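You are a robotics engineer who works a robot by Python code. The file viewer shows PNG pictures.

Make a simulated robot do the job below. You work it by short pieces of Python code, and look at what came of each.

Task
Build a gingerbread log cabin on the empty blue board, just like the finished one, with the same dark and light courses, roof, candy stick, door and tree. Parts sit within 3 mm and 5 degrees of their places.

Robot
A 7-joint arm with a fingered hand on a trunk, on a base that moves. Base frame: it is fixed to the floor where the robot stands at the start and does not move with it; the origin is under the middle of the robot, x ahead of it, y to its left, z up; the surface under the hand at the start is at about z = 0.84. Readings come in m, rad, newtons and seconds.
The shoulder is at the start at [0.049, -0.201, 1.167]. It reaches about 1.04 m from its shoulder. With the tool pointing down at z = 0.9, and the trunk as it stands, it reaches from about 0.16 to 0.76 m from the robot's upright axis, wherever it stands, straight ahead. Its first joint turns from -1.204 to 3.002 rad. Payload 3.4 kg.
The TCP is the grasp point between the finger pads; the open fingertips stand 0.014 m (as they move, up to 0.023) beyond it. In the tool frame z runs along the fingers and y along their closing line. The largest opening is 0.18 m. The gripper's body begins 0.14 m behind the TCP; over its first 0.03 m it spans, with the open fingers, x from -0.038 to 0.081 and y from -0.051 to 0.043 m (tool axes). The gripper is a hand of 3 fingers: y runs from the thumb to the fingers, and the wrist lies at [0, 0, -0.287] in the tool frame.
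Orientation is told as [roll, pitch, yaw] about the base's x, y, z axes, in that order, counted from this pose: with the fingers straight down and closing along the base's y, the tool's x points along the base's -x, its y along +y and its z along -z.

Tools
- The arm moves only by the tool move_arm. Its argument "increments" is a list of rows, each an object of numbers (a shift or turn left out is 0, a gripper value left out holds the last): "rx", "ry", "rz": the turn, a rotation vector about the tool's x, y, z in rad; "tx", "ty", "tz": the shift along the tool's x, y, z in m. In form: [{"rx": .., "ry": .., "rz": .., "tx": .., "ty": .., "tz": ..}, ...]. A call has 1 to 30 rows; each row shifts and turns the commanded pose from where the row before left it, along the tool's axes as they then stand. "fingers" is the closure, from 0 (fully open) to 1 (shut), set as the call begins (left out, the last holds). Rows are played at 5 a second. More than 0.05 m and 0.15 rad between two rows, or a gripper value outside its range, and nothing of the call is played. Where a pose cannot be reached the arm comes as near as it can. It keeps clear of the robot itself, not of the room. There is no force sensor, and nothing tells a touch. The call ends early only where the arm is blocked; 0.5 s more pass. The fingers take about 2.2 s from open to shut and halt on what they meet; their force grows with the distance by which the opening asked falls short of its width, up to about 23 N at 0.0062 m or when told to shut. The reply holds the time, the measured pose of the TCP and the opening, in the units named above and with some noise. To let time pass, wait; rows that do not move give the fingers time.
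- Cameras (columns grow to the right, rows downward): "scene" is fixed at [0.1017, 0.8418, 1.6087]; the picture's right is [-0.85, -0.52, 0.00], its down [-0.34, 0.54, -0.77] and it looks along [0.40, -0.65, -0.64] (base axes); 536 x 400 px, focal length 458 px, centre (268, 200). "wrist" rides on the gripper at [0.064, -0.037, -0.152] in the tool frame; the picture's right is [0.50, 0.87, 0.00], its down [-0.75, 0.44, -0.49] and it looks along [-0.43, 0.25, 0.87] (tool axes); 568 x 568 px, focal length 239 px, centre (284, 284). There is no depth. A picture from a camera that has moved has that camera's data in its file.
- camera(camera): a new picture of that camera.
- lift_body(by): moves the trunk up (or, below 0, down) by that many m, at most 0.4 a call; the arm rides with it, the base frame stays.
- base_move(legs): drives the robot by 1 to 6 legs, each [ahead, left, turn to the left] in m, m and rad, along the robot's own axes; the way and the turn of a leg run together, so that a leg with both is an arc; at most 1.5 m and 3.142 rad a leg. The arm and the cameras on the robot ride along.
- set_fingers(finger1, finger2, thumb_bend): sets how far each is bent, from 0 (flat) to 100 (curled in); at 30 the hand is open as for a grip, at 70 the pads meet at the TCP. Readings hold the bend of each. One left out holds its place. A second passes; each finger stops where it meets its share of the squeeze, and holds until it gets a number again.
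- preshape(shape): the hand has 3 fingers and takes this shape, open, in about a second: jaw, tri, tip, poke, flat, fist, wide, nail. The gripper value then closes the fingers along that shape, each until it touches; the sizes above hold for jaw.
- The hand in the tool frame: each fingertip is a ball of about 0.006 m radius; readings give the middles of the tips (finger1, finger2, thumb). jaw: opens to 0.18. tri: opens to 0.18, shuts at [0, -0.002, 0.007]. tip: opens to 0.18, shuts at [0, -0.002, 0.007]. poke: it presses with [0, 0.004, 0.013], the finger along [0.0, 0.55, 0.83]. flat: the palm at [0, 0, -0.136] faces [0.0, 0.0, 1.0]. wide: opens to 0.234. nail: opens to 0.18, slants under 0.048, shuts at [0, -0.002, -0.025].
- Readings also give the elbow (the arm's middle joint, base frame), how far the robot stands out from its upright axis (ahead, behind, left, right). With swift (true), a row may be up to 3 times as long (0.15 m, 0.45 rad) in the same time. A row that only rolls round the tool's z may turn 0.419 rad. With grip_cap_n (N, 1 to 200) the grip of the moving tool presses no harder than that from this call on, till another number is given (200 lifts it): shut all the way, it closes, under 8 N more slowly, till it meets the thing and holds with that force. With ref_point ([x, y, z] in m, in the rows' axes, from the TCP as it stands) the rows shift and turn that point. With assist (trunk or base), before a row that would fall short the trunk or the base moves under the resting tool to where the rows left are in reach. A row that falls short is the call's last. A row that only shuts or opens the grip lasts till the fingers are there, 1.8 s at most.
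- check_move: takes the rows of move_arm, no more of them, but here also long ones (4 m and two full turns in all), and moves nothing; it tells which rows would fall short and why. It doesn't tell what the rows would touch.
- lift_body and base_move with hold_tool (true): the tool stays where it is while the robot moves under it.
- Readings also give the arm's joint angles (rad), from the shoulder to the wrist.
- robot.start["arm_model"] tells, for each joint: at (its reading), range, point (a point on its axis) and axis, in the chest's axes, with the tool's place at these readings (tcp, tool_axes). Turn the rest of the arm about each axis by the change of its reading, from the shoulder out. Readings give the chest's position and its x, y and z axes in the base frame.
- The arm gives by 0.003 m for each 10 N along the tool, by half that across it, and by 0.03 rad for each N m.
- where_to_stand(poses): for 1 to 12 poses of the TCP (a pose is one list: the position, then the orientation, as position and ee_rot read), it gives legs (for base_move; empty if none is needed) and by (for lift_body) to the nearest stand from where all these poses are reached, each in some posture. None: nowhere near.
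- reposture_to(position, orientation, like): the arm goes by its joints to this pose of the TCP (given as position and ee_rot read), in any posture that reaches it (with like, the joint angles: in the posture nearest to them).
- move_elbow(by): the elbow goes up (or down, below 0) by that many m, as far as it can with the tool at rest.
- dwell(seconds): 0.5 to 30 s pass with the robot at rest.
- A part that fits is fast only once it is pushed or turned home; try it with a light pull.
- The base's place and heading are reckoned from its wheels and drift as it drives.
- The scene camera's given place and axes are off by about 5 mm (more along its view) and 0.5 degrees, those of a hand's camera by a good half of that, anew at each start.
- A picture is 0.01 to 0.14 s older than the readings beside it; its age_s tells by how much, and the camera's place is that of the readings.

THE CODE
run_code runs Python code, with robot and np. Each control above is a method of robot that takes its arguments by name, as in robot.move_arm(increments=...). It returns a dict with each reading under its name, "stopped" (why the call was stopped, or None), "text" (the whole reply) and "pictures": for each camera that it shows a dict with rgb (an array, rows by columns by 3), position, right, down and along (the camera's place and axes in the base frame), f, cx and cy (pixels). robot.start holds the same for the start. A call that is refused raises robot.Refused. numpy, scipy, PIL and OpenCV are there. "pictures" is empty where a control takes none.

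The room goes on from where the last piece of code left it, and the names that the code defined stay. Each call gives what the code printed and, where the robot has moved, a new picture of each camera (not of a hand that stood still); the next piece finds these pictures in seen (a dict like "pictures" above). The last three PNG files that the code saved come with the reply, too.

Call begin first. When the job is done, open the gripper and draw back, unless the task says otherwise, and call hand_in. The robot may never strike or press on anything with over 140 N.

Request:
begin()

```text
The code runs in /workdir/runs/start0.
clock: 0.0
position: [0.4294, -0.2265, 1.0586]
ee_rot: [0.001, 0.0, 0.0]
width: 0.1802
shape: jaw
bend: [30.0, 30.0, 30.0]
fingertips: [[0.083, 0.0482, 0.0071], [-0.0836, 0.0475, 0.0064], [-0.0003, -0.0956, 0.0061]]
joint angles: [1.71, 0.993, -1.124, 1.941, -1.363, 2.012, 2.567]
elbow: [0.2854, -0.5074, 1.1917]
trunk travel left (down, up): [-0.275, 0.267]
robot x, y, heading: [0.0022, 0.0001, -0.001]
stands out: [0.54, 0.255, 0.238, 0.595]
chest position: [0.032, -0.0057, 1.1674]
chest axes: [[0.9951, 0.0005, -0.0988], [0.0, 1.0, 0.0048], [0.0988, -0.0048, 0.9951]]
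at 0 s; pictures: scene, wrist
```

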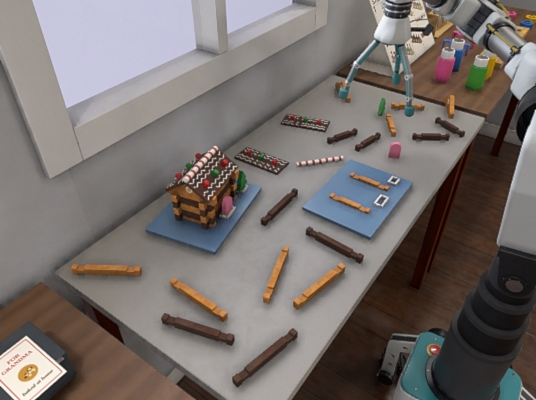

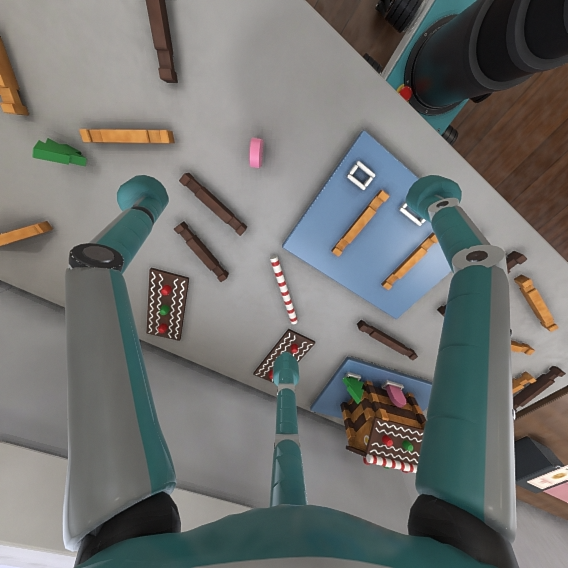

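```python
import cv2, json
from PIL import Image
s=robot.start
for k,v in s.items():
    if k!='pictures': print(k, v if k!='text' else '...')
for c,p in s['pictures'].items():
    print(c,{k:(v if k!='rgb' else v.shape) for k,v in p.items()})
def big(p,name,box=None,sc=3):
    im=p['rgb'] if isinstance(p,dict) else p
    if box: im=im[box[1]:box[3],box[0]:box[2]]
    im=cv2.resize(im,None,fx=sc,fy=sc,interpolation=cv2.INTER_CUBIC)
    Image.fromarray(im).save(name)
big(s['pictures']['scene'],'a.png',sc=3)
big(s['pictures']['wrist'],'b.png',sc=2.5)
```

```text
stopped None
text ...
clock 0.0
position [0.4294, -0.2265, 1.0586]
ee_rot [0.001, 0.0, 0.0]
width 0.1802
shape jaw
bend [30.0, 30.0, 30.0]
fingertips [[0.083, 0.0482, 0.0071], [-0.0836, 0.0475, 0.0064], [-0.0003, -0.0956, 0.0061]]
joint angles [1.71, 0.993, -1.124, 1.941, -1.363, 2.012, 2.567]
elbow [0.2854, -0.5074, 1.1917]
trunk travel left (down, up) [-0.275, 0.267]
robot x, y, heading [0.0022, 0.0001, -0.001]
stands out [0.54, 0.255, 0.238, 0.595]
chest position [0.032, -0.0057, 1.1674]
chest axes [[0.9951, 0.0005, -0.0988], [0.0, 1.0, 0.0048], [0.0988, -0.0048, 0.9951]]
arm_model {'at': [1.7113, 0.99344, -1.12347, 1.94011, -1.36328, 2.01306, 2.56825], 'range': [[-1.15192, 2.96706], [-0.40143, 2.56563], [-2.56563, 2.56563], [0.03491, 2.51327], [-2.86234, 2.86234], [-2.00713, 2.00713], [-3.00197, 3.00197]], 'point': [[0.0163, -0.1205, 0.0009], [0.0162, -0.1954, 0.0013], [0.0786, -0.2921, 0.0108], [0.246, -0.5019, 0.05], [0.3207, -0.4344, 0.1119], [0.3727, -0.2141, 0.219], [0.3783, -0.2146, 0.1643]], 'axis': [[-0.0005, -1.0, 0.0048], [0.143, -0.0048, -0.9897], [0.5399, -0.8377, 0.0821], [-0.4878, -0.2319, 0.8416], [0.4448, 0.7635, 0.4682], [-0.8355, 0.5421, -0.0901], [0.1011, -0.0096, -0.9948]], 'slides': [False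, False, False, False, False, False, False], 'tcp': [0.4017, -0.2168, -0.0668], 'tool_axes': [[-0.9949, -0.0005, -0.1011], [0.0005, 1.0, -0.0096], [0.1011, -0.0096, -0.9948]]}
scene {'position': array([0.1017, 0.8418, 1.6087]), 'right': array([-0.8512, -0.5248,  0.    ]), 'down': array([-0.3356,  0.5444, -0.7688]), 'along': array([ 0.4034, -0.6544, -0.6395]), 'f': 457.6, 'cx': 268.0, 'cy': 200.0, 'age_s': 0.042, 'rgb': (400, 536, 3)}
wrist {'position': array([ 0.3651, -0.2642,  1.2107]), 'right': array([-5.008e-01,  8.656e-01,  3.000e-04]), 'down': array([0.7538, 0.436 , 0.4917]), 'along': array([ 0.4255,  0.2465, -0.8708]), 'f': 238.9, 'cx': 284.0, 'cy': 284.0, 'age_s': 0.023, 'rgb': (568, 568, 3)}
at 0 s; pictures: a.png, b.png
```

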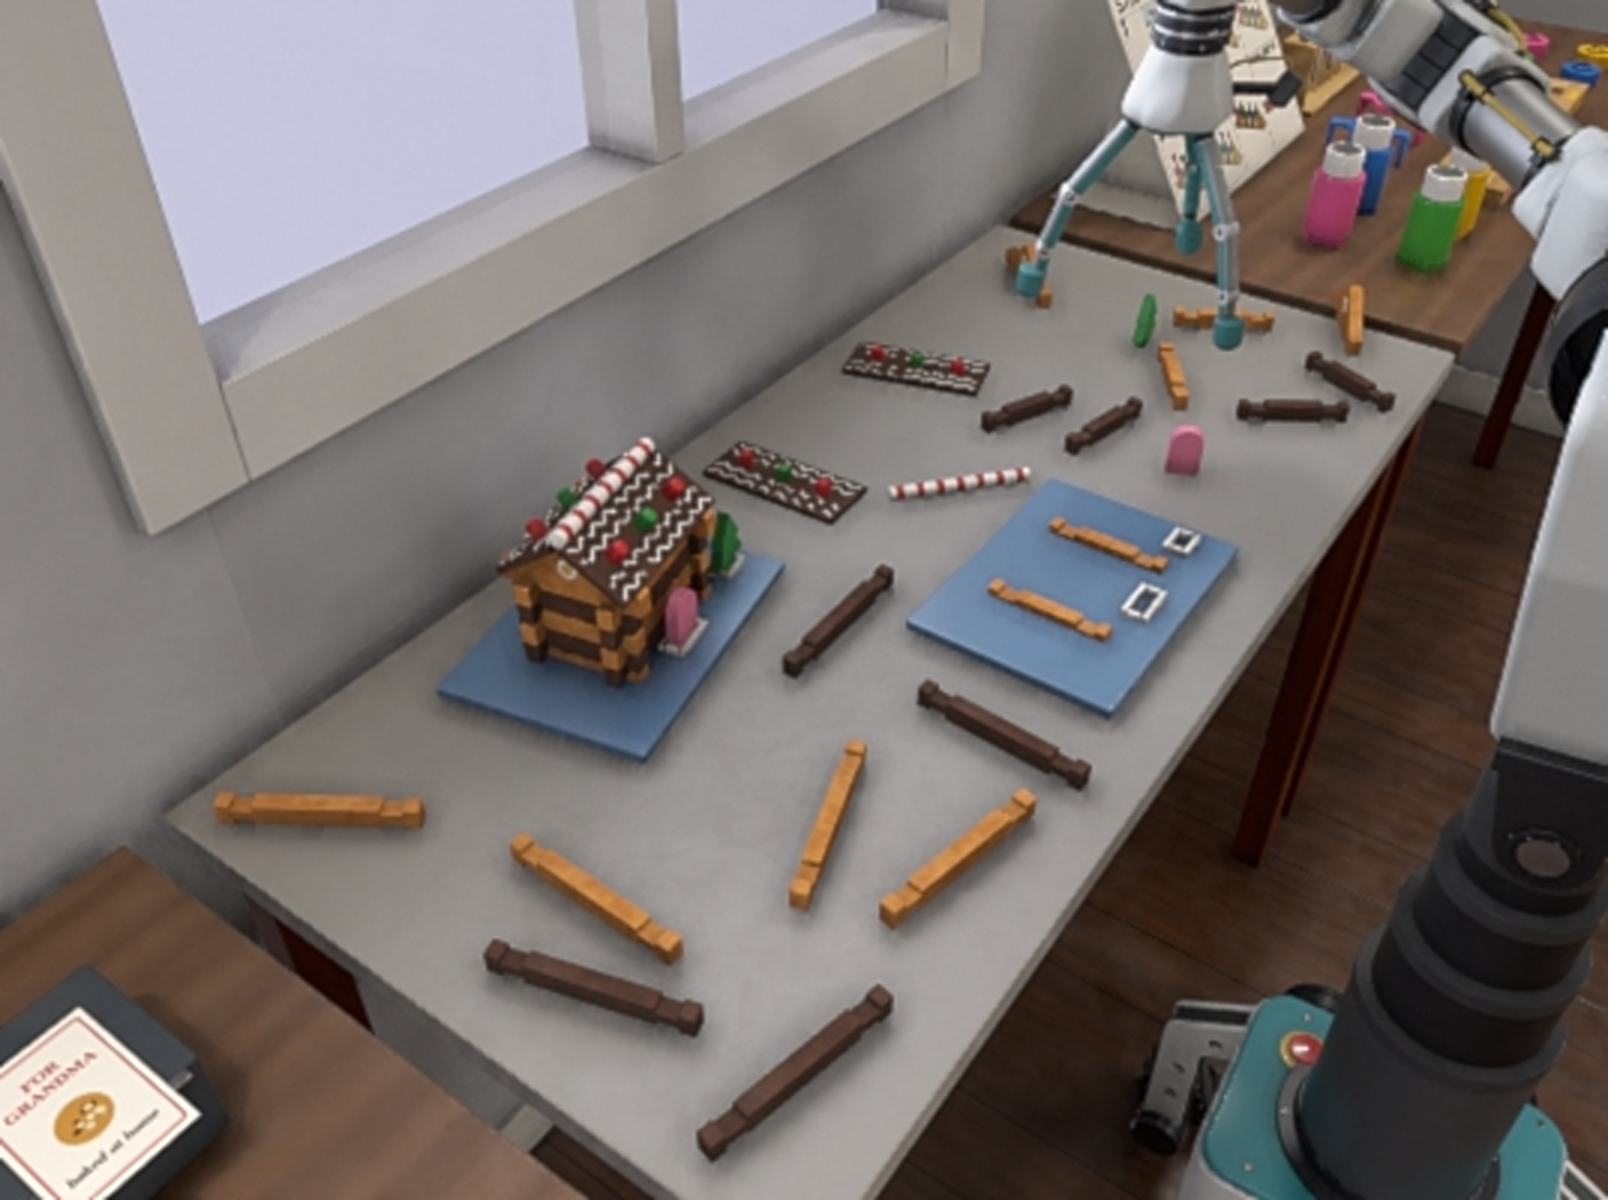

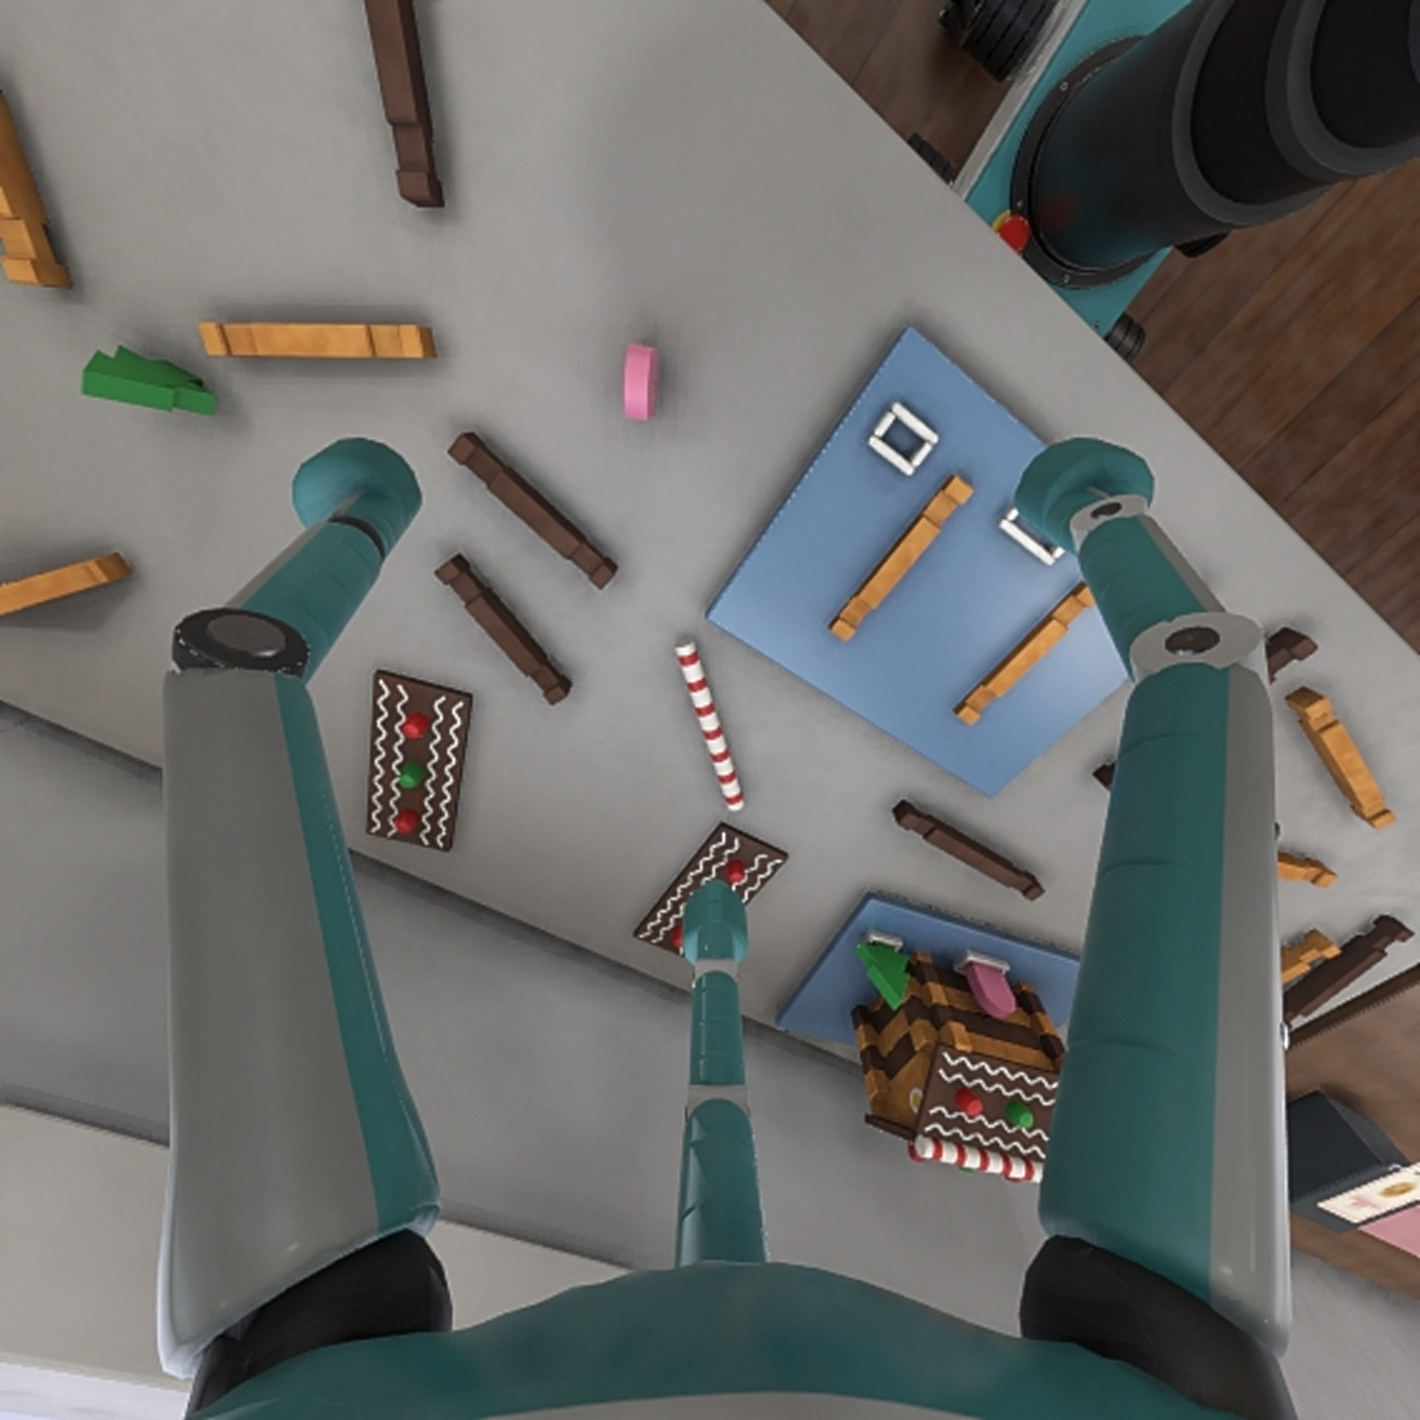

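```python
from scipy.spatial.transform import Rotation as Rot
def proj(p,X):
    X=np.asarray(X,float); d=X-p['position']
    z=d@p['along']
    return np.stack([p['cx']+p['f']*(d@p['right'])/z, p['cy']+p['f']*(d@p['down'])/z],-1)
def ray(p,u,v):
    d=p['along']+p['right']*(u-p['cx'])/p['f']+p['down']*(v-p['cy'])/p['f']
    return d/np.linalg.norm(d)
def hit(p,u,v,z):
    d=ray(p,u,v); t=(z-p['position'][2])/d[2]; return p['position']+t*d
def ortho(p,x0,x1,y0,y1,z,res=0.001,grid=0.05):
    # image: up=+x, right=-y
    xs=np.arange(x1,x0,-res); ys=np.arange(y1,y0,-res)
    X,Y=np.meshgrid(xs,ys,indexing='ij')
    P=np.stack([X,Y,np.full_like(X,z)],-1)
    uv=proj(p,P).astype(np.float32)
    im=cv2.remap(p['rgb'],uv[...,0],uv[...,1],cv2.INTER_CUBIC)
    im[((P-p['position'])@p['along'])<=0]=0
    if grid:
        im=im.copy()
        for gx in np.arange(np.ceil(x0/grid)*grid,x1,grid):
            r=int(round((x1-gx)/res)); cv2.line(im,(0,r),(12,r),(255,255,0),1); cv2.putText(im,'%.2f'%gx,(14,r+4),0,0.4,(255,255,0),1)
            for gy in np.arange(np.ceil(y0/grid)*grid,y1,grid):
                c=int(round((y1-gy)/res)); cv2.drawMarker(im,(c,r),(255,255,0),cv2.MARKER_CROSS,5,1)
        for gy in np.arange(np.ceil(y0/grid)*grid,y1,grid):
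            c=int(round((y1-gy)/res)); cv2.putText(im,'%.2f'%gy,(c-15,12),0,0.4,(255,255,0),1)
    return im
def save(im,name): Image.fromarray(im).save(name)
S0=s['pictures']['scene']; W0=s['pictures']['wrist']
save(ortho(S0,0.15,0.9,-0.7,0.7,0.845,0.0009),'a.png')
save(ortho(W0,0.15,0.9,-0.7,0.7,0.845,0.0009),'b.png')
print(s['text'])
```

```text
clock: 0.0
position: [0.4294, -0.2265, 1.0586]
ee_rot: [0.001, 0.0, 0.0]
width: 0.1802
shape: jaw
bend: [30.0, 30.0, 30.0]
fingertips: [[0.083, 0.0482, 0.0071], [-0.0836, 0.0475, 0.0064], [-0.0003, -0.0956, 0.0061]]
joint angles: [1.71, 0.993, -1.124, 1.941, -1.363, 2.012, 2.567]
elbow: [0.2854, -0.5074, 1.1917]
trunk travel left (down, up): [-0.275, 0.267]
robot x, y, heading: [0.0022, 0.0001, -0.001]
stands out: [0.54, 0.255, 0.238, 0.595]
chest position: [0.032, -0.0057, 1.1674]
chest axes: [[0.9951, 0.0005, -0.0988], [0.0, 1.0, 0.0048], [0.0988, -0.0048, 0.9951]]
at 0 s; pictures: a.png, b.png
```

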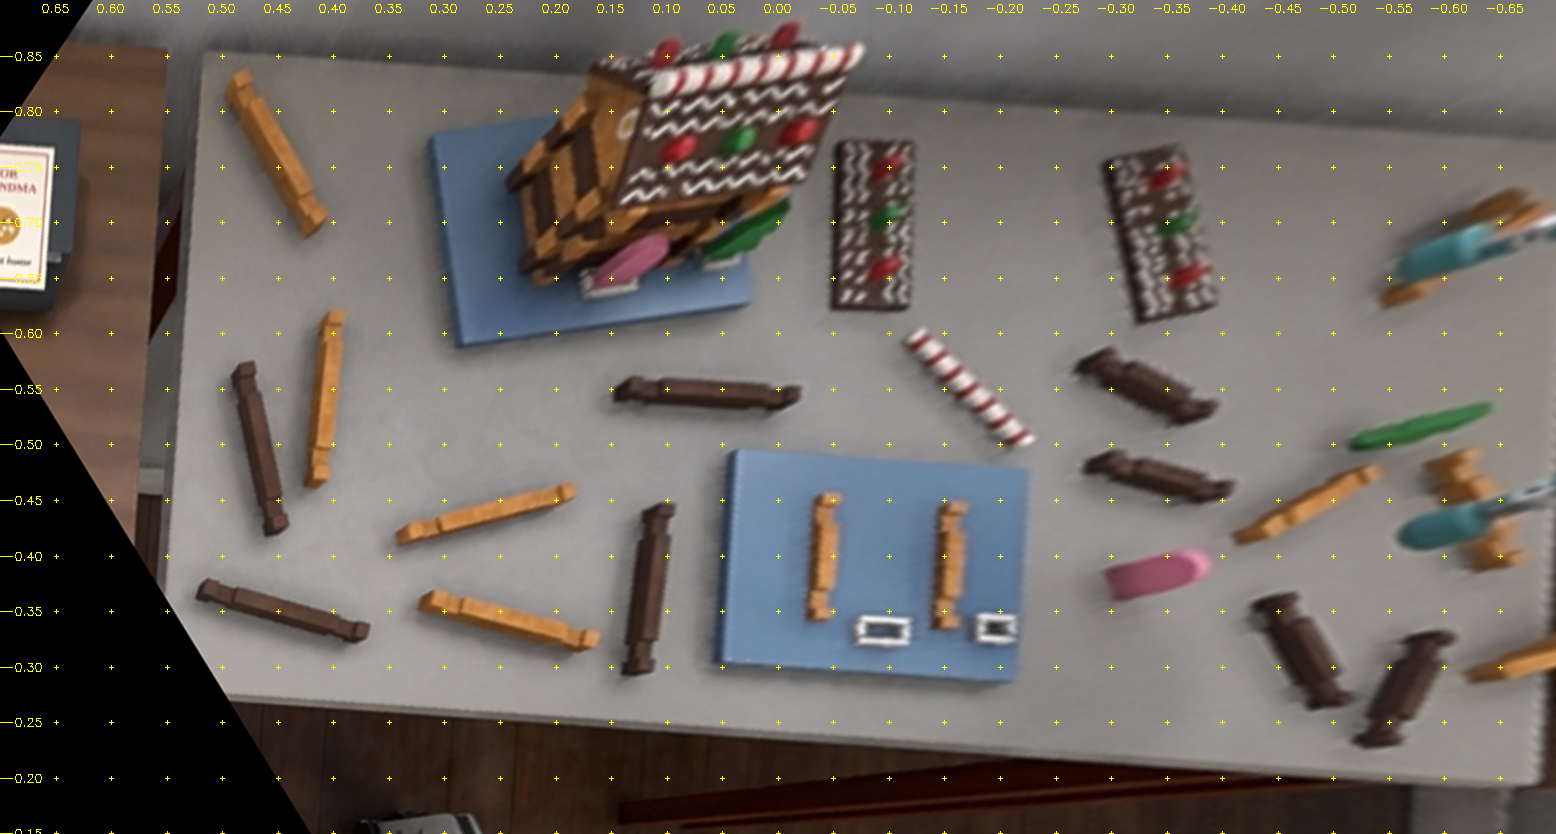

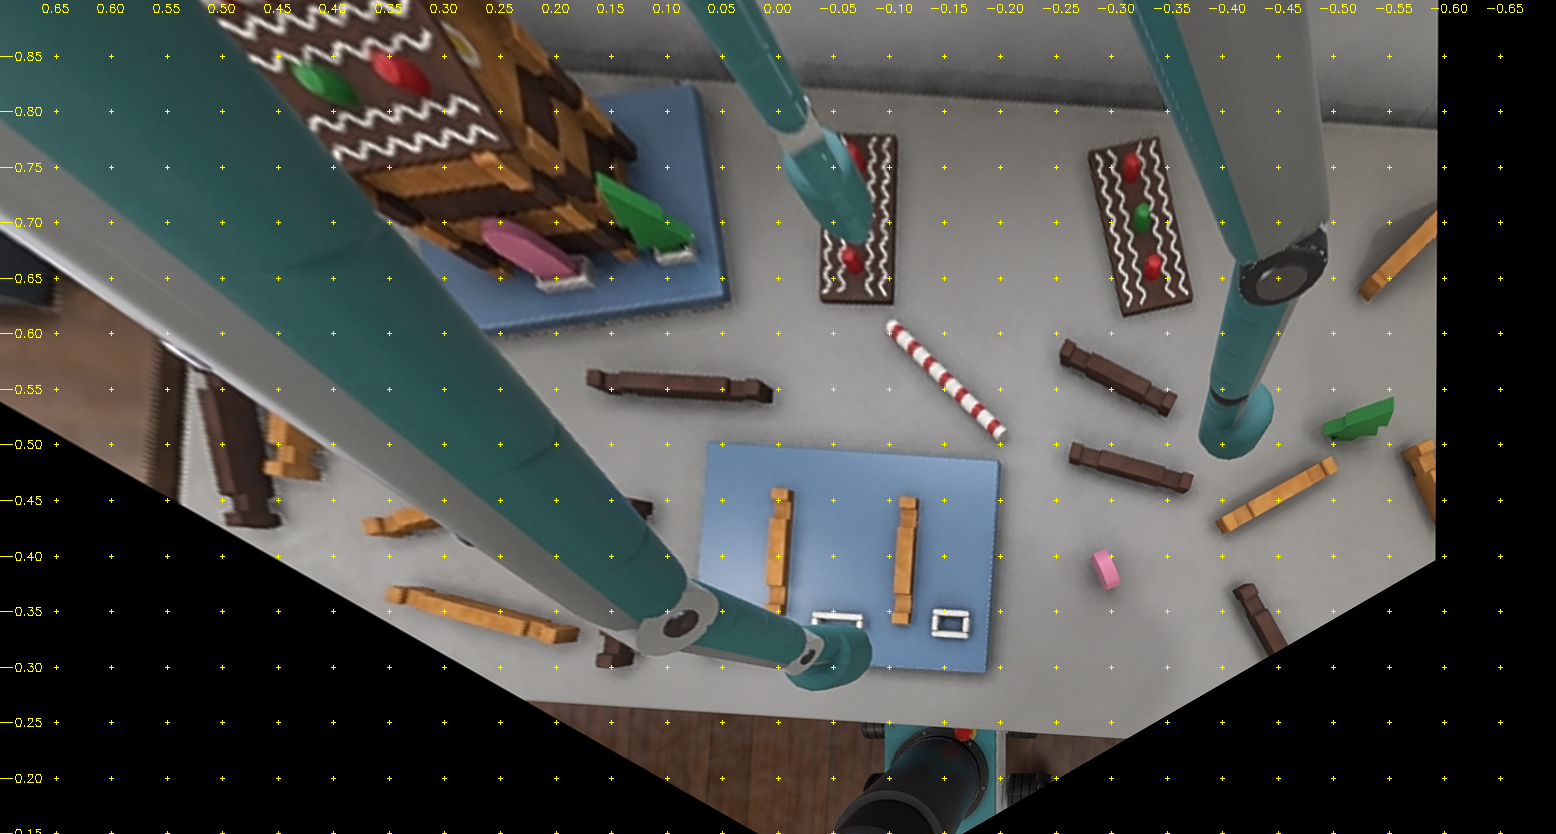

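```python
import time, pickle, os
print(os.cpu_count())
R0=np.diag([-1.,1,-1])
def rpy2R(rpy): return Rot.from_euler('xyz',rpy).as_matrix()@R0
def R2rpy(R): return Rot.from_matrix(R@R0.T).as_euler('xyz')
LAST={'r':s}
def note(r):
    LAST['r']=r; return r
def pose(r=None):
    r=r or LAST['r']; return np.array(r['position']), rpy2R(r['ee_rot'])
for i in range(5):
    r=robot.camera(camera='wrist')
    print({k:v for k,v in r.items() if k not in('pictures','text')} if i==0 else (r.get('position'),r.get('ee_rot')), r['pictures']['wrist']['position'], r['pictures']['wrist']['along'])
print(r['text'])
r=robot.dwell(seconds=0.5); print(r['text'])
import importlib
for m in ['torch','skimage','sklearn','matplotlib','numba','trimesh','mujoco']:
    print(m, importlib.util.find_spec(m) is not None)
```

```text
2
{'stopped': None, 'taken': ''} [ 0.3651 -0.2642  1.2107] [ 0.4255  0.2465 -0.8708]
(None, None) [ 0.3651 -0.2642  1.2107] [ 0.4255  0.2465 -0.8708]
(None, None) [ 0.3651 -0.2642  1.2107] [ 0.4255  0.2465 -0.8708]
(None, None) [ 0.3651 -0.2642  1.2107] [ 0.4255  0.2465 -0.8708]
(None, None) [ 0.3651 -0.2642  1.2107] [ 0.4255  0.2465 -0.8708]
taken
clock: 0.5
position: [0.4295, -0.226, 1.0583]
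ee_rot: [0.002, 0.002, 0.0]
width: 0.1802
shape: jaw
bend: [30.0, 30.0, 30.0]
fingertips: [[0.083, 0.0482, 0.0071], [-0.0836, 0.0475, 0.0064], [-0.0003, -0.0956, 0.0061]]
joint angles: [1.71, 0.993, -1.124, 1.939, -1.363, 2.012, 2.569]
elbow: [0.2834, -0.5056, 1.191]
trunk travel left (down, up): [-0.275, 0.267]
robot x, y, heading: [0.0022, 0.0001, -0.001]
stands out: [0.54, 0.255, 0.238, 0.595]
chest position: [0.0321, -0.0057, 1.1674]
chest axes: [[0.9951, 0.0005, -0.0989], [0.0, 1.0, 0.0048], [0.0989, -0.0048, 0.9951]]
torch False
skimage False
sklearn False
matplotlib False
numba False
trimesh False
mujoco True
at 1 s; pictures: scene, wrist
```

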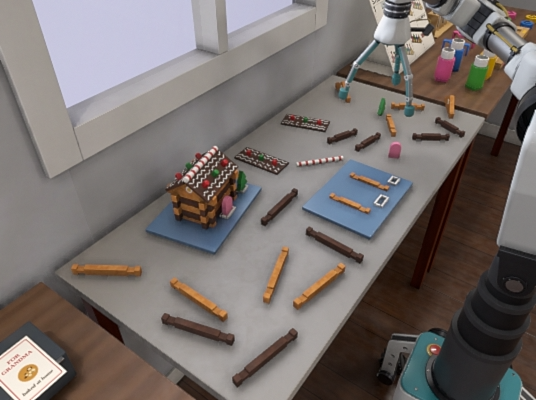

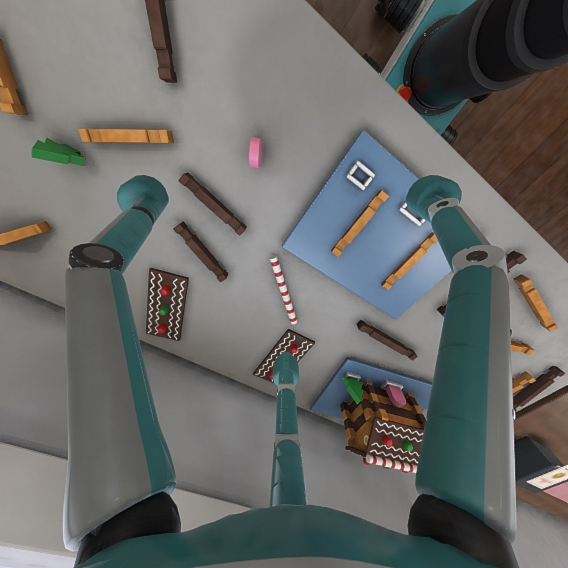

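```python
note(r)
LOG=[]   # wrist pictures with readings
def rows_between(p0,Ra,p1,Rb,step=0.04,astep=0.12,nmin=1):
    rv=Rot.from_matrix(Ra.T@Rb).as_rotvec()
    n=max(nmin,int(np.ceil(np.linalg.norm(p1-p0)/step-1e-9)),int(np.ceil(np.linalg.norm(rv)/astep-1e-9)))
    rows=[];Rc=Ra.copy();dR=Rot.from_rotvec(rv/n).as_matrix()
    for i in range(n):
        t=Rc.T@((p1-p0)/n)
        rows.append(dict(tx=float(t[0]),ty=float(t[1]),tz=float(t[2]),rx=float(rv[0]/n),ry=float(rv[1]/n),rz=float(rv[2]/n)))
        Rc=Rc@dR
    return rows
def brief(r):
    print('t=%.1f'%r['clock'],'pos',r['position'],'rot',r['ee_rot'],'w',r['width'],'stop',r['stopped'])
def goto0(p1,Rb,step=0.04,astep=0.12,**kw):
    p0,Ra=pose(); rows=rows_between(p0,Ra,np.array(p1,float),Rb,step,astep)
    for i in range(0,len(rows),30):
        r=note(robot.move_arm(increments=rows[i:i+30],**kw))
        if r['stopped']: print('STOPPED',r['text']); break
    return r
def chk(p1,Rb):
    p0,Ra=pose(); rows=rows_between(p0,Ra,np.array(p1,float),Rb,0.1,0.3)
    return robot.check_move(increments=rows)['text']
print(chk([0.42,-0.08,1.0],rpy2R([0,0,0])))
r=goto0([0.42,-0.08,1.0],rpy2R([0,0,0])); print(r['text']); print(r['pictures'].keys())
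for i in range(3):
    r=note(robot.move_arm(increments=[{}])); brief(r)
```

```text
every row is in reach
fingertips at the last pose, as now bent (base frame): [[0.335, -0.032, 0.994], [0.501, -0.032, 0.994], [0.418, -0.176, 0.994]]
clock: 2.6
position: [0.4197, -0.08, 1.0014]
ee_rot: [-0.002, -0.003, -0.001]
width: 0.1802
shape: jaw
bend: [30.0, 30.0, 30.0]
fingertips: [[0.083, 0.0482, 0.0071], [-0.0836, 0.0475, 0.0064], [-0.0003, -0.0956, 0.0061]]
joint angles: [1.831, 0.693, -1.461, 1.979, -1.368, 1.721, 2.88]
elbow: [0.355, -0.4233, 1.2325]
joints allow a turn about the tool's z of: [0.175, -5.934]
trunk travel left (down, up): [-0.275, 0.267]
robot x, y, heading: [0.0022, 0.0001, -0.001]
stands out: [0.529, 0.255, 0.238, 0.497]
chest position: [0.0295, -0.0037, 1.1773]
chest axes: [[0.9959, 0.0004, -0.0908], [0.0, 1.0, 0.0038], [0.0908, -0.0038, 0.9959]]
dict_keys([])
t=2.8 pos [0.4195, -0.0799, 1.0015] rot [-0.002, -0.003, -0.001] w 0.1802 stop None
t=3.1 pos [0.4195, -0.0798, 1.0015] rot [-0.002, -0.003, -0.001] w 0.1802 stop None
t=3.4 pos [0.4195, -0.0798, 1.0015] rot [-0.002, -0.003, -0.001] w 0.1802 stop None
at 3 s; pictures: scene, wrist
```

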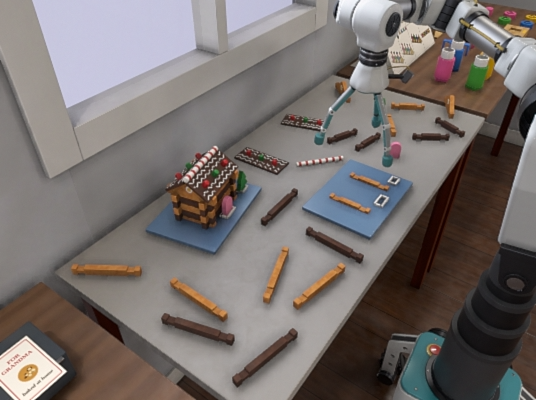

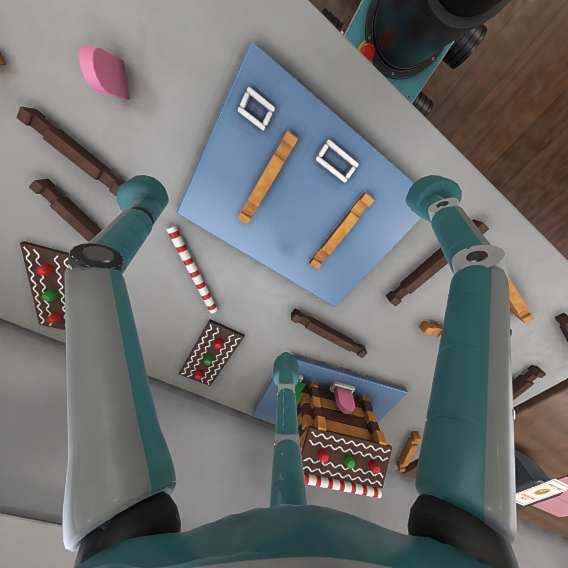

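```python
def snap(tag='',cam='wrist'):
    p=robot.camera(camera=cam)['pictures'][cam]
    p=dict(p); p['tag']=tag; p['read']={k:v for k,v in LAST['r'].items() if k not in('pictures','text')}
    if cam=='wrist': LOG.append(p)
    return p
def settle(n=2): return note(robot.move_arm(increments=[{}]*n))
p=snap('board1'); print(p['position'],p['right'],p['down'],p['along'])
P,R=pose()
print(R.T@(p['position']-P),R.T@p['right'],R.T@p['down'],R.T@p['along'])
CAM_T=np.array([0.064,-0.037,-0.152])
def view_pose(target,az,tilt,dist,spin):
    # tool z points toward azimuth az, tilted from straight down by tilt; spin = yaw before tilting
    axis=np.array([np.sin(az),-np.cos(az),0])
    Rb=Rot.from_rotvec(axis*tilt).as_matrix()@rpy2R([0,0,spin])
    c=np.array(target)-Rb[:,2]*dist
    return c-Rb@CAM_T,Rb
for spin in [0.52,1.5,2.5,3.66]:
    pp,Rb=view_pose([0.69,0.17,0.90],0,1.0,0.27,spin)
    print(spin,pp.round(3),Rb[:,2].round(2)); 
    p0,Ra=pose()
    print(chk(pp,Rb))
```

```text
[ 0.356  -0.1175  1.1549] [-0.501   0.8654 -0.0025] [0.7514 0.4365 0.4948] [ 0.4294  0.246  -0.869 ]
[ 0.06300178 -0.03807058 -0.15351386] [ 5.01870391e-01  8.64898826e-01 -7.35402410e-04] [-0.75244414  0.43626522 -0.4934184 ] [-0.42654486  0.24816935  0.86978895]
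0.52 [0.611 0.234 0.995] [ 0.84  0.   -0.54]
every row is in reach
fingertips at the last pose, as now bent (base frame): [[0.563, 0.234, 0.909], [0.641, 0.317, 1.031], [0.641, 0.151, 1.03]]
1.5 [0.573 0.236 0.937] [ 0.84  0.   -0.54]
every row is in reach
fingertips at the last pose, as now bent (base frame): [[0.548, 0.157, 0.887], [0.554, 0.323, 0.896], [0.629, 0.23, 1.012]]
2.5 [0.551 0.179 0.902] [ 0.84  0.   -0.54]
every row is in reach
fingertips at the last pose, as now bent (base frame): [[0.576, 0.091, 0.929], [0.504, 0.19, 0.817], [0.586, 0.256, 0.945]]
3.66 [0.571 0.106 0.932] [ 0.84  0.   -0.54]
would fall short: row 3, 4, 5, 6, 7, 8, 9 (row 3: joint 3, 7 at its end (1 is at the shoulder); short by 0.022 m and 0.262 rad; another posture of the arm reaches the last pose; with assist the robot looks for a place from which the rows are in reach)
fingertips at the last pose, as now bent (base frame): [[0.627, 0.106, 1.008], [0.549, 0.023, 0.887], [0.549, 0.189, 0.888]]
at 3 s; pictures: scene, wrist
```

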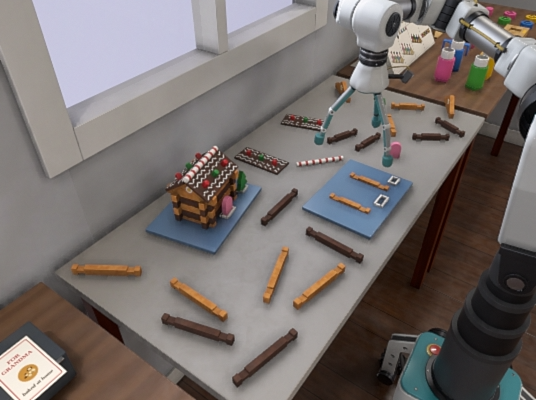

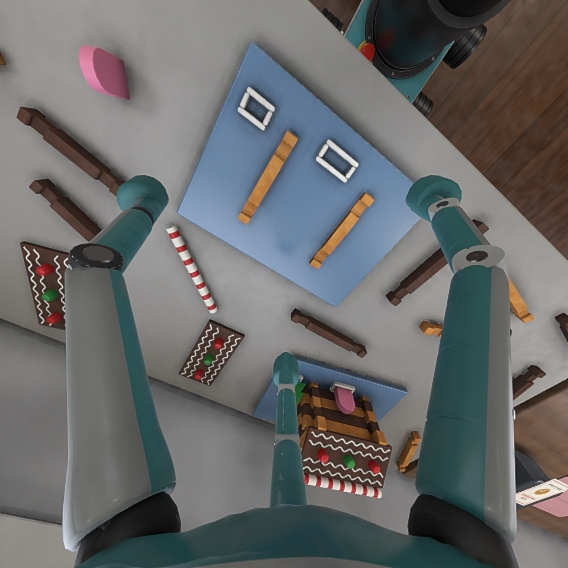

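```python
ref=None
for i in range(8):
    r=note(robot.dwell(seconds=1.0) if i%2==0 else robot.move_arm(increments=[{}]*3))
    p=robot.camera(camera='wrist')['pictures']['wrist']
    g=cv2.cvtColor(p['rgb'],cv2.COLOR_RGB2GRAY).astype(np.float32)[20:300,180:400]
    if ref is None: ref=g
    sh=cv2.phaseCorrelate(ref.copy(),g.copy())[0]
    P,R=pose()
    print(r['clock'],r['position'],r['ee_rot'],p['position'],p['along'],(R.T@(p['position']-P)).round(4),np.round(sh,2),r['joint angles'])
```

```text
4.4 [0.4195, -0.08, 1.0015] [-0.002, -0.003, -0.001] [ 0.356  -0.1177  1.1549] [ 0.4293  0.246  -0.869 ] [ 0.063  -0.0381 -0.1535] [0.5 0. ] [1.831, 0.693, -1.461, 1.979, -1.367, 1.721, 2.88]
5.1 [0.4195, -0.08, 1.0015] [-0.002, -0.003, -0.001] [ 0.356  -0.1177  1.1549] [ 0.4294  0.246  -0.869 ] [ 0.063  -0.0381 -0.1535] [ 0.5  -0.01] [1.831, 0.693, -1.461, 1.979, -1.367, 1.721, 2.88]
6.1 [0.4195, -0.0799, 1.0015] [-0.002, -0.003, -0.001] [ 0.356  -0.1176  1.1549] [ 0.4293  0.246  -0.869 ] [ 0.063  -0.0381 -0.1535] [ 0.44 -0.01] [1.831, 0.693, -1.461, 1.979, -1.367, 1.721, 2.88]
6.8 [0.4195, -0.0799, 1.0015] [-0.002, -0.003, -0.001] [ 0.356  -0.1176  1.1549] [ 0.4293  0.246  -0.869 ] [ 0.063  -0.0381 -0.1535] [ 0.45 -0.  ] [1.831, 0.693, -1.461, 1.979, -1.367, 1.721, 2.88]
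7.8 [0.4195, -0.08, 1.0015] [-0.002, -0.003, -0.001] [ 0.356  -0.1177  1.1549] [ 0.4293  0.246  -0.869 ] [ 0.063  -0.0381 -0.1535] [ 0.5  -0.02] [1.831, 0.693, -1.461, 1.979, -1.367, 1.721, 2.88]
8.5 [0.4195, -0.08, 1.0015] [-0.002, -0.003, -0.001] [ 0.356  -0.1177  1.1549] [ 0.4293  0.246  -0.869 ] [ 0.063  -0.0381 -0.1535] [ 0.48 -0.02] [1.831, 0.693, -1.461, 1.979, -1.367, 1.721, 2.88]
9.5 [0.4195, -0.0799, 1.0015] [-0.002, -0.003, -0.001] [ 0.356  -0.1176  1.1549] [ 0.4293  0.246  -0.869 ] [ 0.063  -0.0381 -0.1535] [ 0.46 -0.01] [1.831, 0.693, -1.461, 1.979, -1.367, 1.721, 2.88]
10.2 [0.4195, -0.0799, 1.0015] [-0.002, -0.003, -0.001] [ 0.356  -0.1176  1.1549] [ 0.4293  0.246  -0.869 ] [ 0.063  -0.0381 -0.1535] [ 0.47 -0.01] [1.831, 0.693, -1.461, 1.979, -1.367, 1.721, 2.88]
at 10 s; pictures: scene, wrist
```

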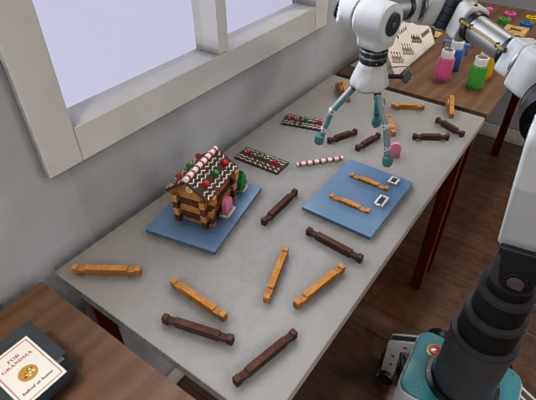

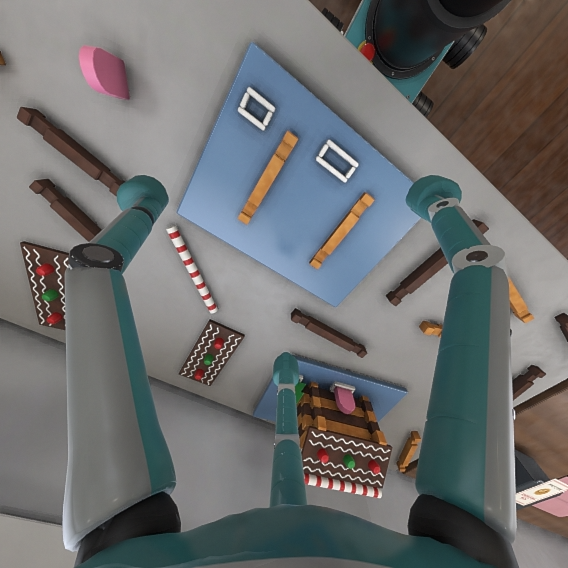

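```python
def look(tag=''):
    settle(2); p=snap(tag); P,R=pose()
    Rc=np.stack([p['right'],p['down'],p['along']],1)
    print(tag,len(LOG)-1,'pos',P,'rpy',LAST['r']['ee_rot'],'camT',(R.T@(p['position']-P)).round(4),Rot.from_matrix(R.T@Rc).as_rotvec().round(4),'q',LAST['r']['joint angles'])
    return p
pp,Rb=view_pose([0.69,0.17,0.90],0,0.9,0.29,0.52)
goto0([0.47,0.12,1.03],rpy2R([0,0,0.52])); look('mid')
goto0(pp,Rb); p=look('front1')
big(p,'a.png',(134,20,434,300),5)
```

```text
mid 1 pos [0.4683 0.1203 1.0294] rpy [-0.001, -0.001, 0.523] camT [ 0.0645 -0.0365 -0.152 ] [-0.4657 -0.268   1.0233] q [1.869, 0.145, -1.44, 1.477, -1.386, 1.747, 2.409]
front1 2 pos [0.6058 0.2337 1.0131] rpy [-0.557, -0.745, 0.742] camT [ 0.0631 -0.038  -0.1513] [-0.4682 -0.2684  1.0232] q [2.002, -0.155, -1.7, 1.508, -2.124, 1.511, 2.766]
at 16 s; pictures: scene, wrist, a.png
```

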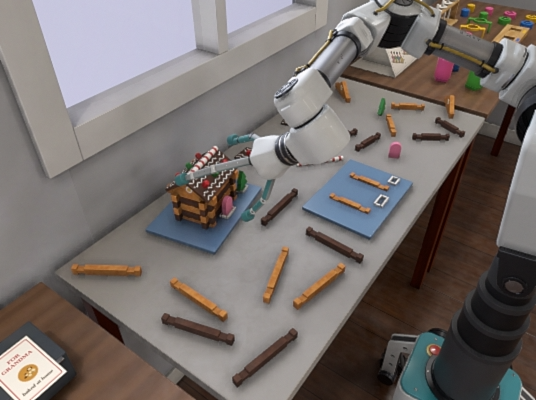

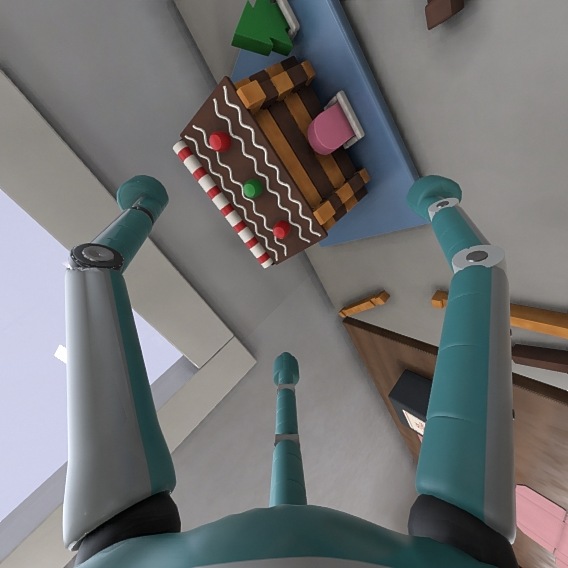

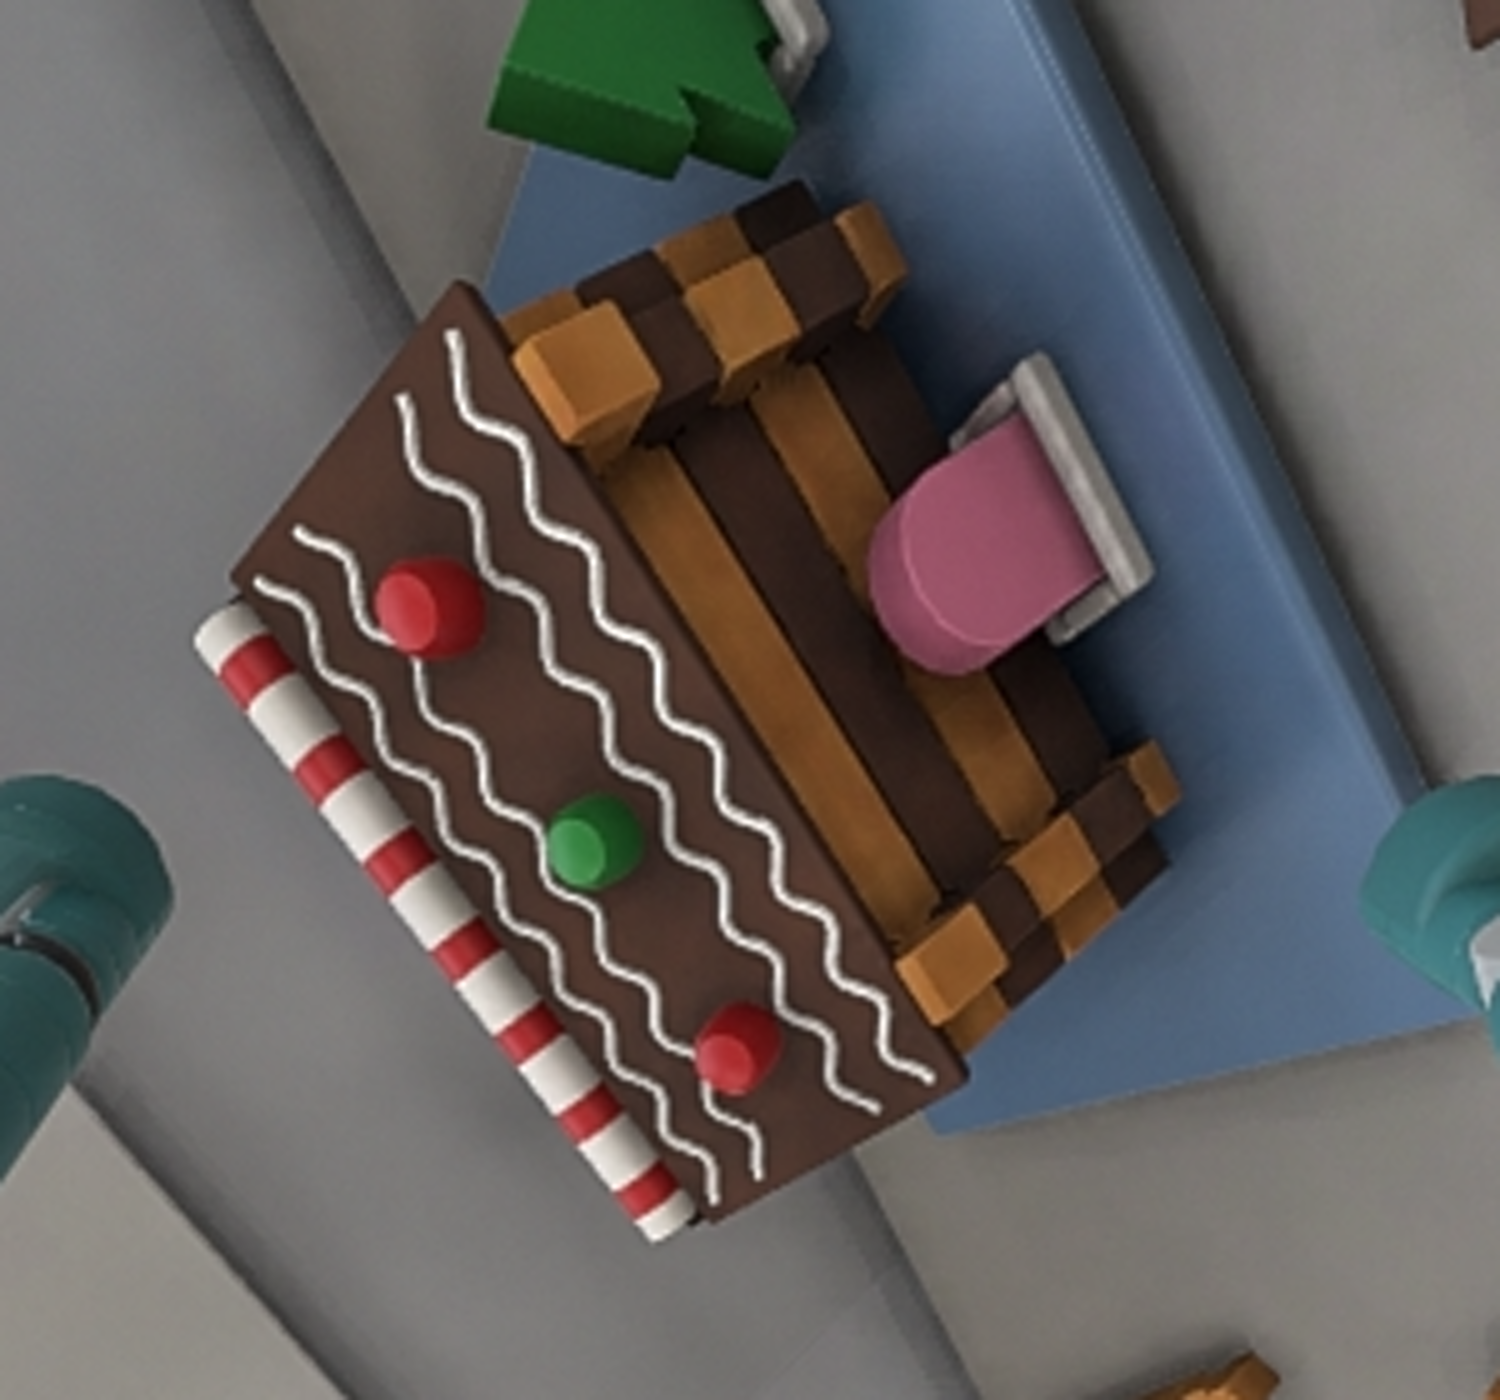

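```python
def virt(p,target,half=0.11,size=1200,up=(0,0,1)):
    target=np.array(target,float); a=target-p['position']; d=np.linalg.norm(a); a/=d
    up=np.array(up,float); rt=np.cross(a,up); rt/=np.linalg.norm(rt); dn=np.cross(a,rt)
    f=size/2/(half/d)
    q=dict(position=p['position'],along=a,right=rt,down=dn,f=f,cx=size/2,cy=size/2)
    U,V=np.meshgrid(np.arange(size),np.arange(size))
    D=a+rt*((U-size/2)/f)[...,None]+dn*((V-size/2)/f)[...,None]
    uv=proj(p,p['position']+D).astype(np.float32)
    q['rgb']=cv2.remap(p['rgb'],uv[...,0]+PIXOFF,uv[...,1]+PIXOFF,cv2.INTER_CUBIC)
    return q
PIXOFF=-0.5
save(virt(LOG[2],[0.70,0.17,0.90],0.12)['rgb'],'a.png')
def fk_pts(pp,Rb):
    return {n:(pp+Rb@np.array(v)).round(3) for n,v in dict(f1=[0.09,0.055,0.014],f2=[-0.09,0.055,0.014],th=[0,-0.103,0.014],cam=[0.081,-0.051,-0.16],wrist=[0,0,-0.287]).items()}
for az in [np.pi/2-0.1,1.2]:
  for spin in [0.5,1.05,1.6,2.1,3.1,4.2]:
    pp,Rb=view_pose([0.72,0.11,0.91],az,1.0,0.27,spin)
    print(az,spin,pp.round(3),fk_pts(pp,Rb)); print('   ',chk(pp,Rb).split('\n')[0][:150])
```

```text
1.4707963267948965 0.5 [0.745 0.044 1.03 ] {'f1': array([0.642, 0.063, 1.018]), 'f2': array([0.795, 0.103, 1.103]), 'th': array([0.8  , 0.004, 0.951]), 'cam': array([ 0.689, -0.134,  1.042]), 'wrist': array([ 0.721, -0.196,  1.185])}
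    every row is in reach
1.4707963267948965 1.05 [0.706 0.051 1.036] {'f1': array([0.618, 0.04 , 0.978]), 'f2': array([0.7  , 0.121, 1.116]), 'th': array([0.799, 0.031, 0.993]), 'cam': array([ 0.701, -0.135,  1.042]), 'wrist': array([ 0.682, -0.189,  1.191])}
    every row is in reach
1.4707963267948965 1.6 [0.669 0.047 1.023] {'f1': array([0.622, 0.011, 0.935]), 'f2': array([0.608, 0.11 , 1.085]), 'th': array([0.772, 0.056, 1.027]), 'cam': array([ 0.712, -0.132,  1.048]), 'wrist': array([ 0.644, -0.193,  1.178])}
    every row is in reach
1.4707963267948965 2.1 [0.644 0.034 0.999] {'f1': array([ 0.648, -0.012,  0.903]), 'f2': array([0.551, 0.077, 1.025]), 'th': array([0.732, 0.07 , 1.042]), 'cam': array([ 0.718, -0.128,  1.056]), 'wrist': array([ 0.62 , -0.206,  1.154])}
    every row is in reach
1.4707963267948965 3.1 [ 0.646 -0.005  0.94 ] {'f1': array([ 0.738, -0.029,  0.89 ]), 'f2': array([ 0.558, -0.016,  0.881]), 'th': array([0.647, 0.063, 1.018]), 'cam': array([ 0.714, -0.116,  1.073]), 'wrist': array([ 0.622, -0.245,  1.095])}
    every row is in reach
1.4707963267948965 4.2 [ 0.714 -0.029  0.912] {'f1': array([0.805, 0.006, 0.955]), 'f2': array([ 0.724, -0.075,  0.816]), 'th': array([0.624, 0.014, 0.939]), 'cam': array([ 0.692, -0.111,  1.078]), 'wrist': array([ 0.69 , -0.269,  1.067])}
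    would fall short: row 10, 11 (row 10: joint 3, 7 at its end (1 is at the shoulder); short by 0.005 m and 0.052 rad; another posture of the arm reaches
1.2 0.5 [0.71  0.049 1.035] {'f1': array([0.615, 0.08 , 0.999]), 'f2': array([0.75 , 0.107, 1.115]), 'th': array([ 0.775, -0.002,  0.972]), 'cam': array([ 0.631, -0.119,  1.042]), 'wrist': array([ 0.623, -0.176,  1.19 ])}
    every row is in reach
1.2 1.05 [0.672 0.062 1.032] {'f1': array([0.598, 0.057, 0.956]), 'f2': array([0.657, 0.137, 1.106]), 'th': array([0.768, 0.028, 1.011]), 'cam': array([ 0.642, -0.122,  1.044]), 'wrist': array([ 0.585, -0.163,  1.187])}
    every row is in reach
1.2 1.6 [0.638 0.061 1.011] {'f1': array([0.607, 0.025, 0.916]), 'f2': array([0.574, 0.134, 1.055]), 'th': array([0.738, 0.058, 1.037]), 'cam': array([ 0.651, -0.12 ,  1.052]), 'wrist': array([ 0.55 , -0.164,  1.166])}
    every row is in reach
1.2 2.1 [0.618 0.049 0.983] {'f1': array([ 0.637, -0.003,  0.892]), 'f2': array([0.527, 0.105, 0.986]), 'th': array([0.698, 0.078, 1.043]), 'cam': array([ 0.656, -0.116,  1.061]), 'wrist': array([ 0.53 , -0.176,  1.138])}
    every row is in reach
1.2 3.1 [0.628 0.007 0.927] {'f1': array([ 0.724, -0.031,  0.9  ]), 'f2': array([0.553, 0.002, 0.851]), 'th': array([0.62 , 0.079, 1.001]), 'cam': array([ 0.65 , -0.103,  1.076]), 'wrist': array([ 0.54 , -0.218,  1.082])}
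    every row is in reach
1.2 4.2 [ 0.696 -0.027  0.916] {'f1': array([0.779, 0.001, 0.977]), 'f2': array([ 0.721, -0.08 ,  0.827]), 'th': array([0.608, 0.028, 0.921]), 'cam': array([ 0.628, -0.094,  1.076]), 'wrist': array([ 0.609, -0.252,  1.071])}
    would fall short: row 7, 8, 9, 10, 11 (row 7: joint 6, 7 at its end (1 is at the shoulder); short by 0.025 m and 0.279 rad; another posture of the arm
at 16 s; pictures: scene, wrist, a.png
```

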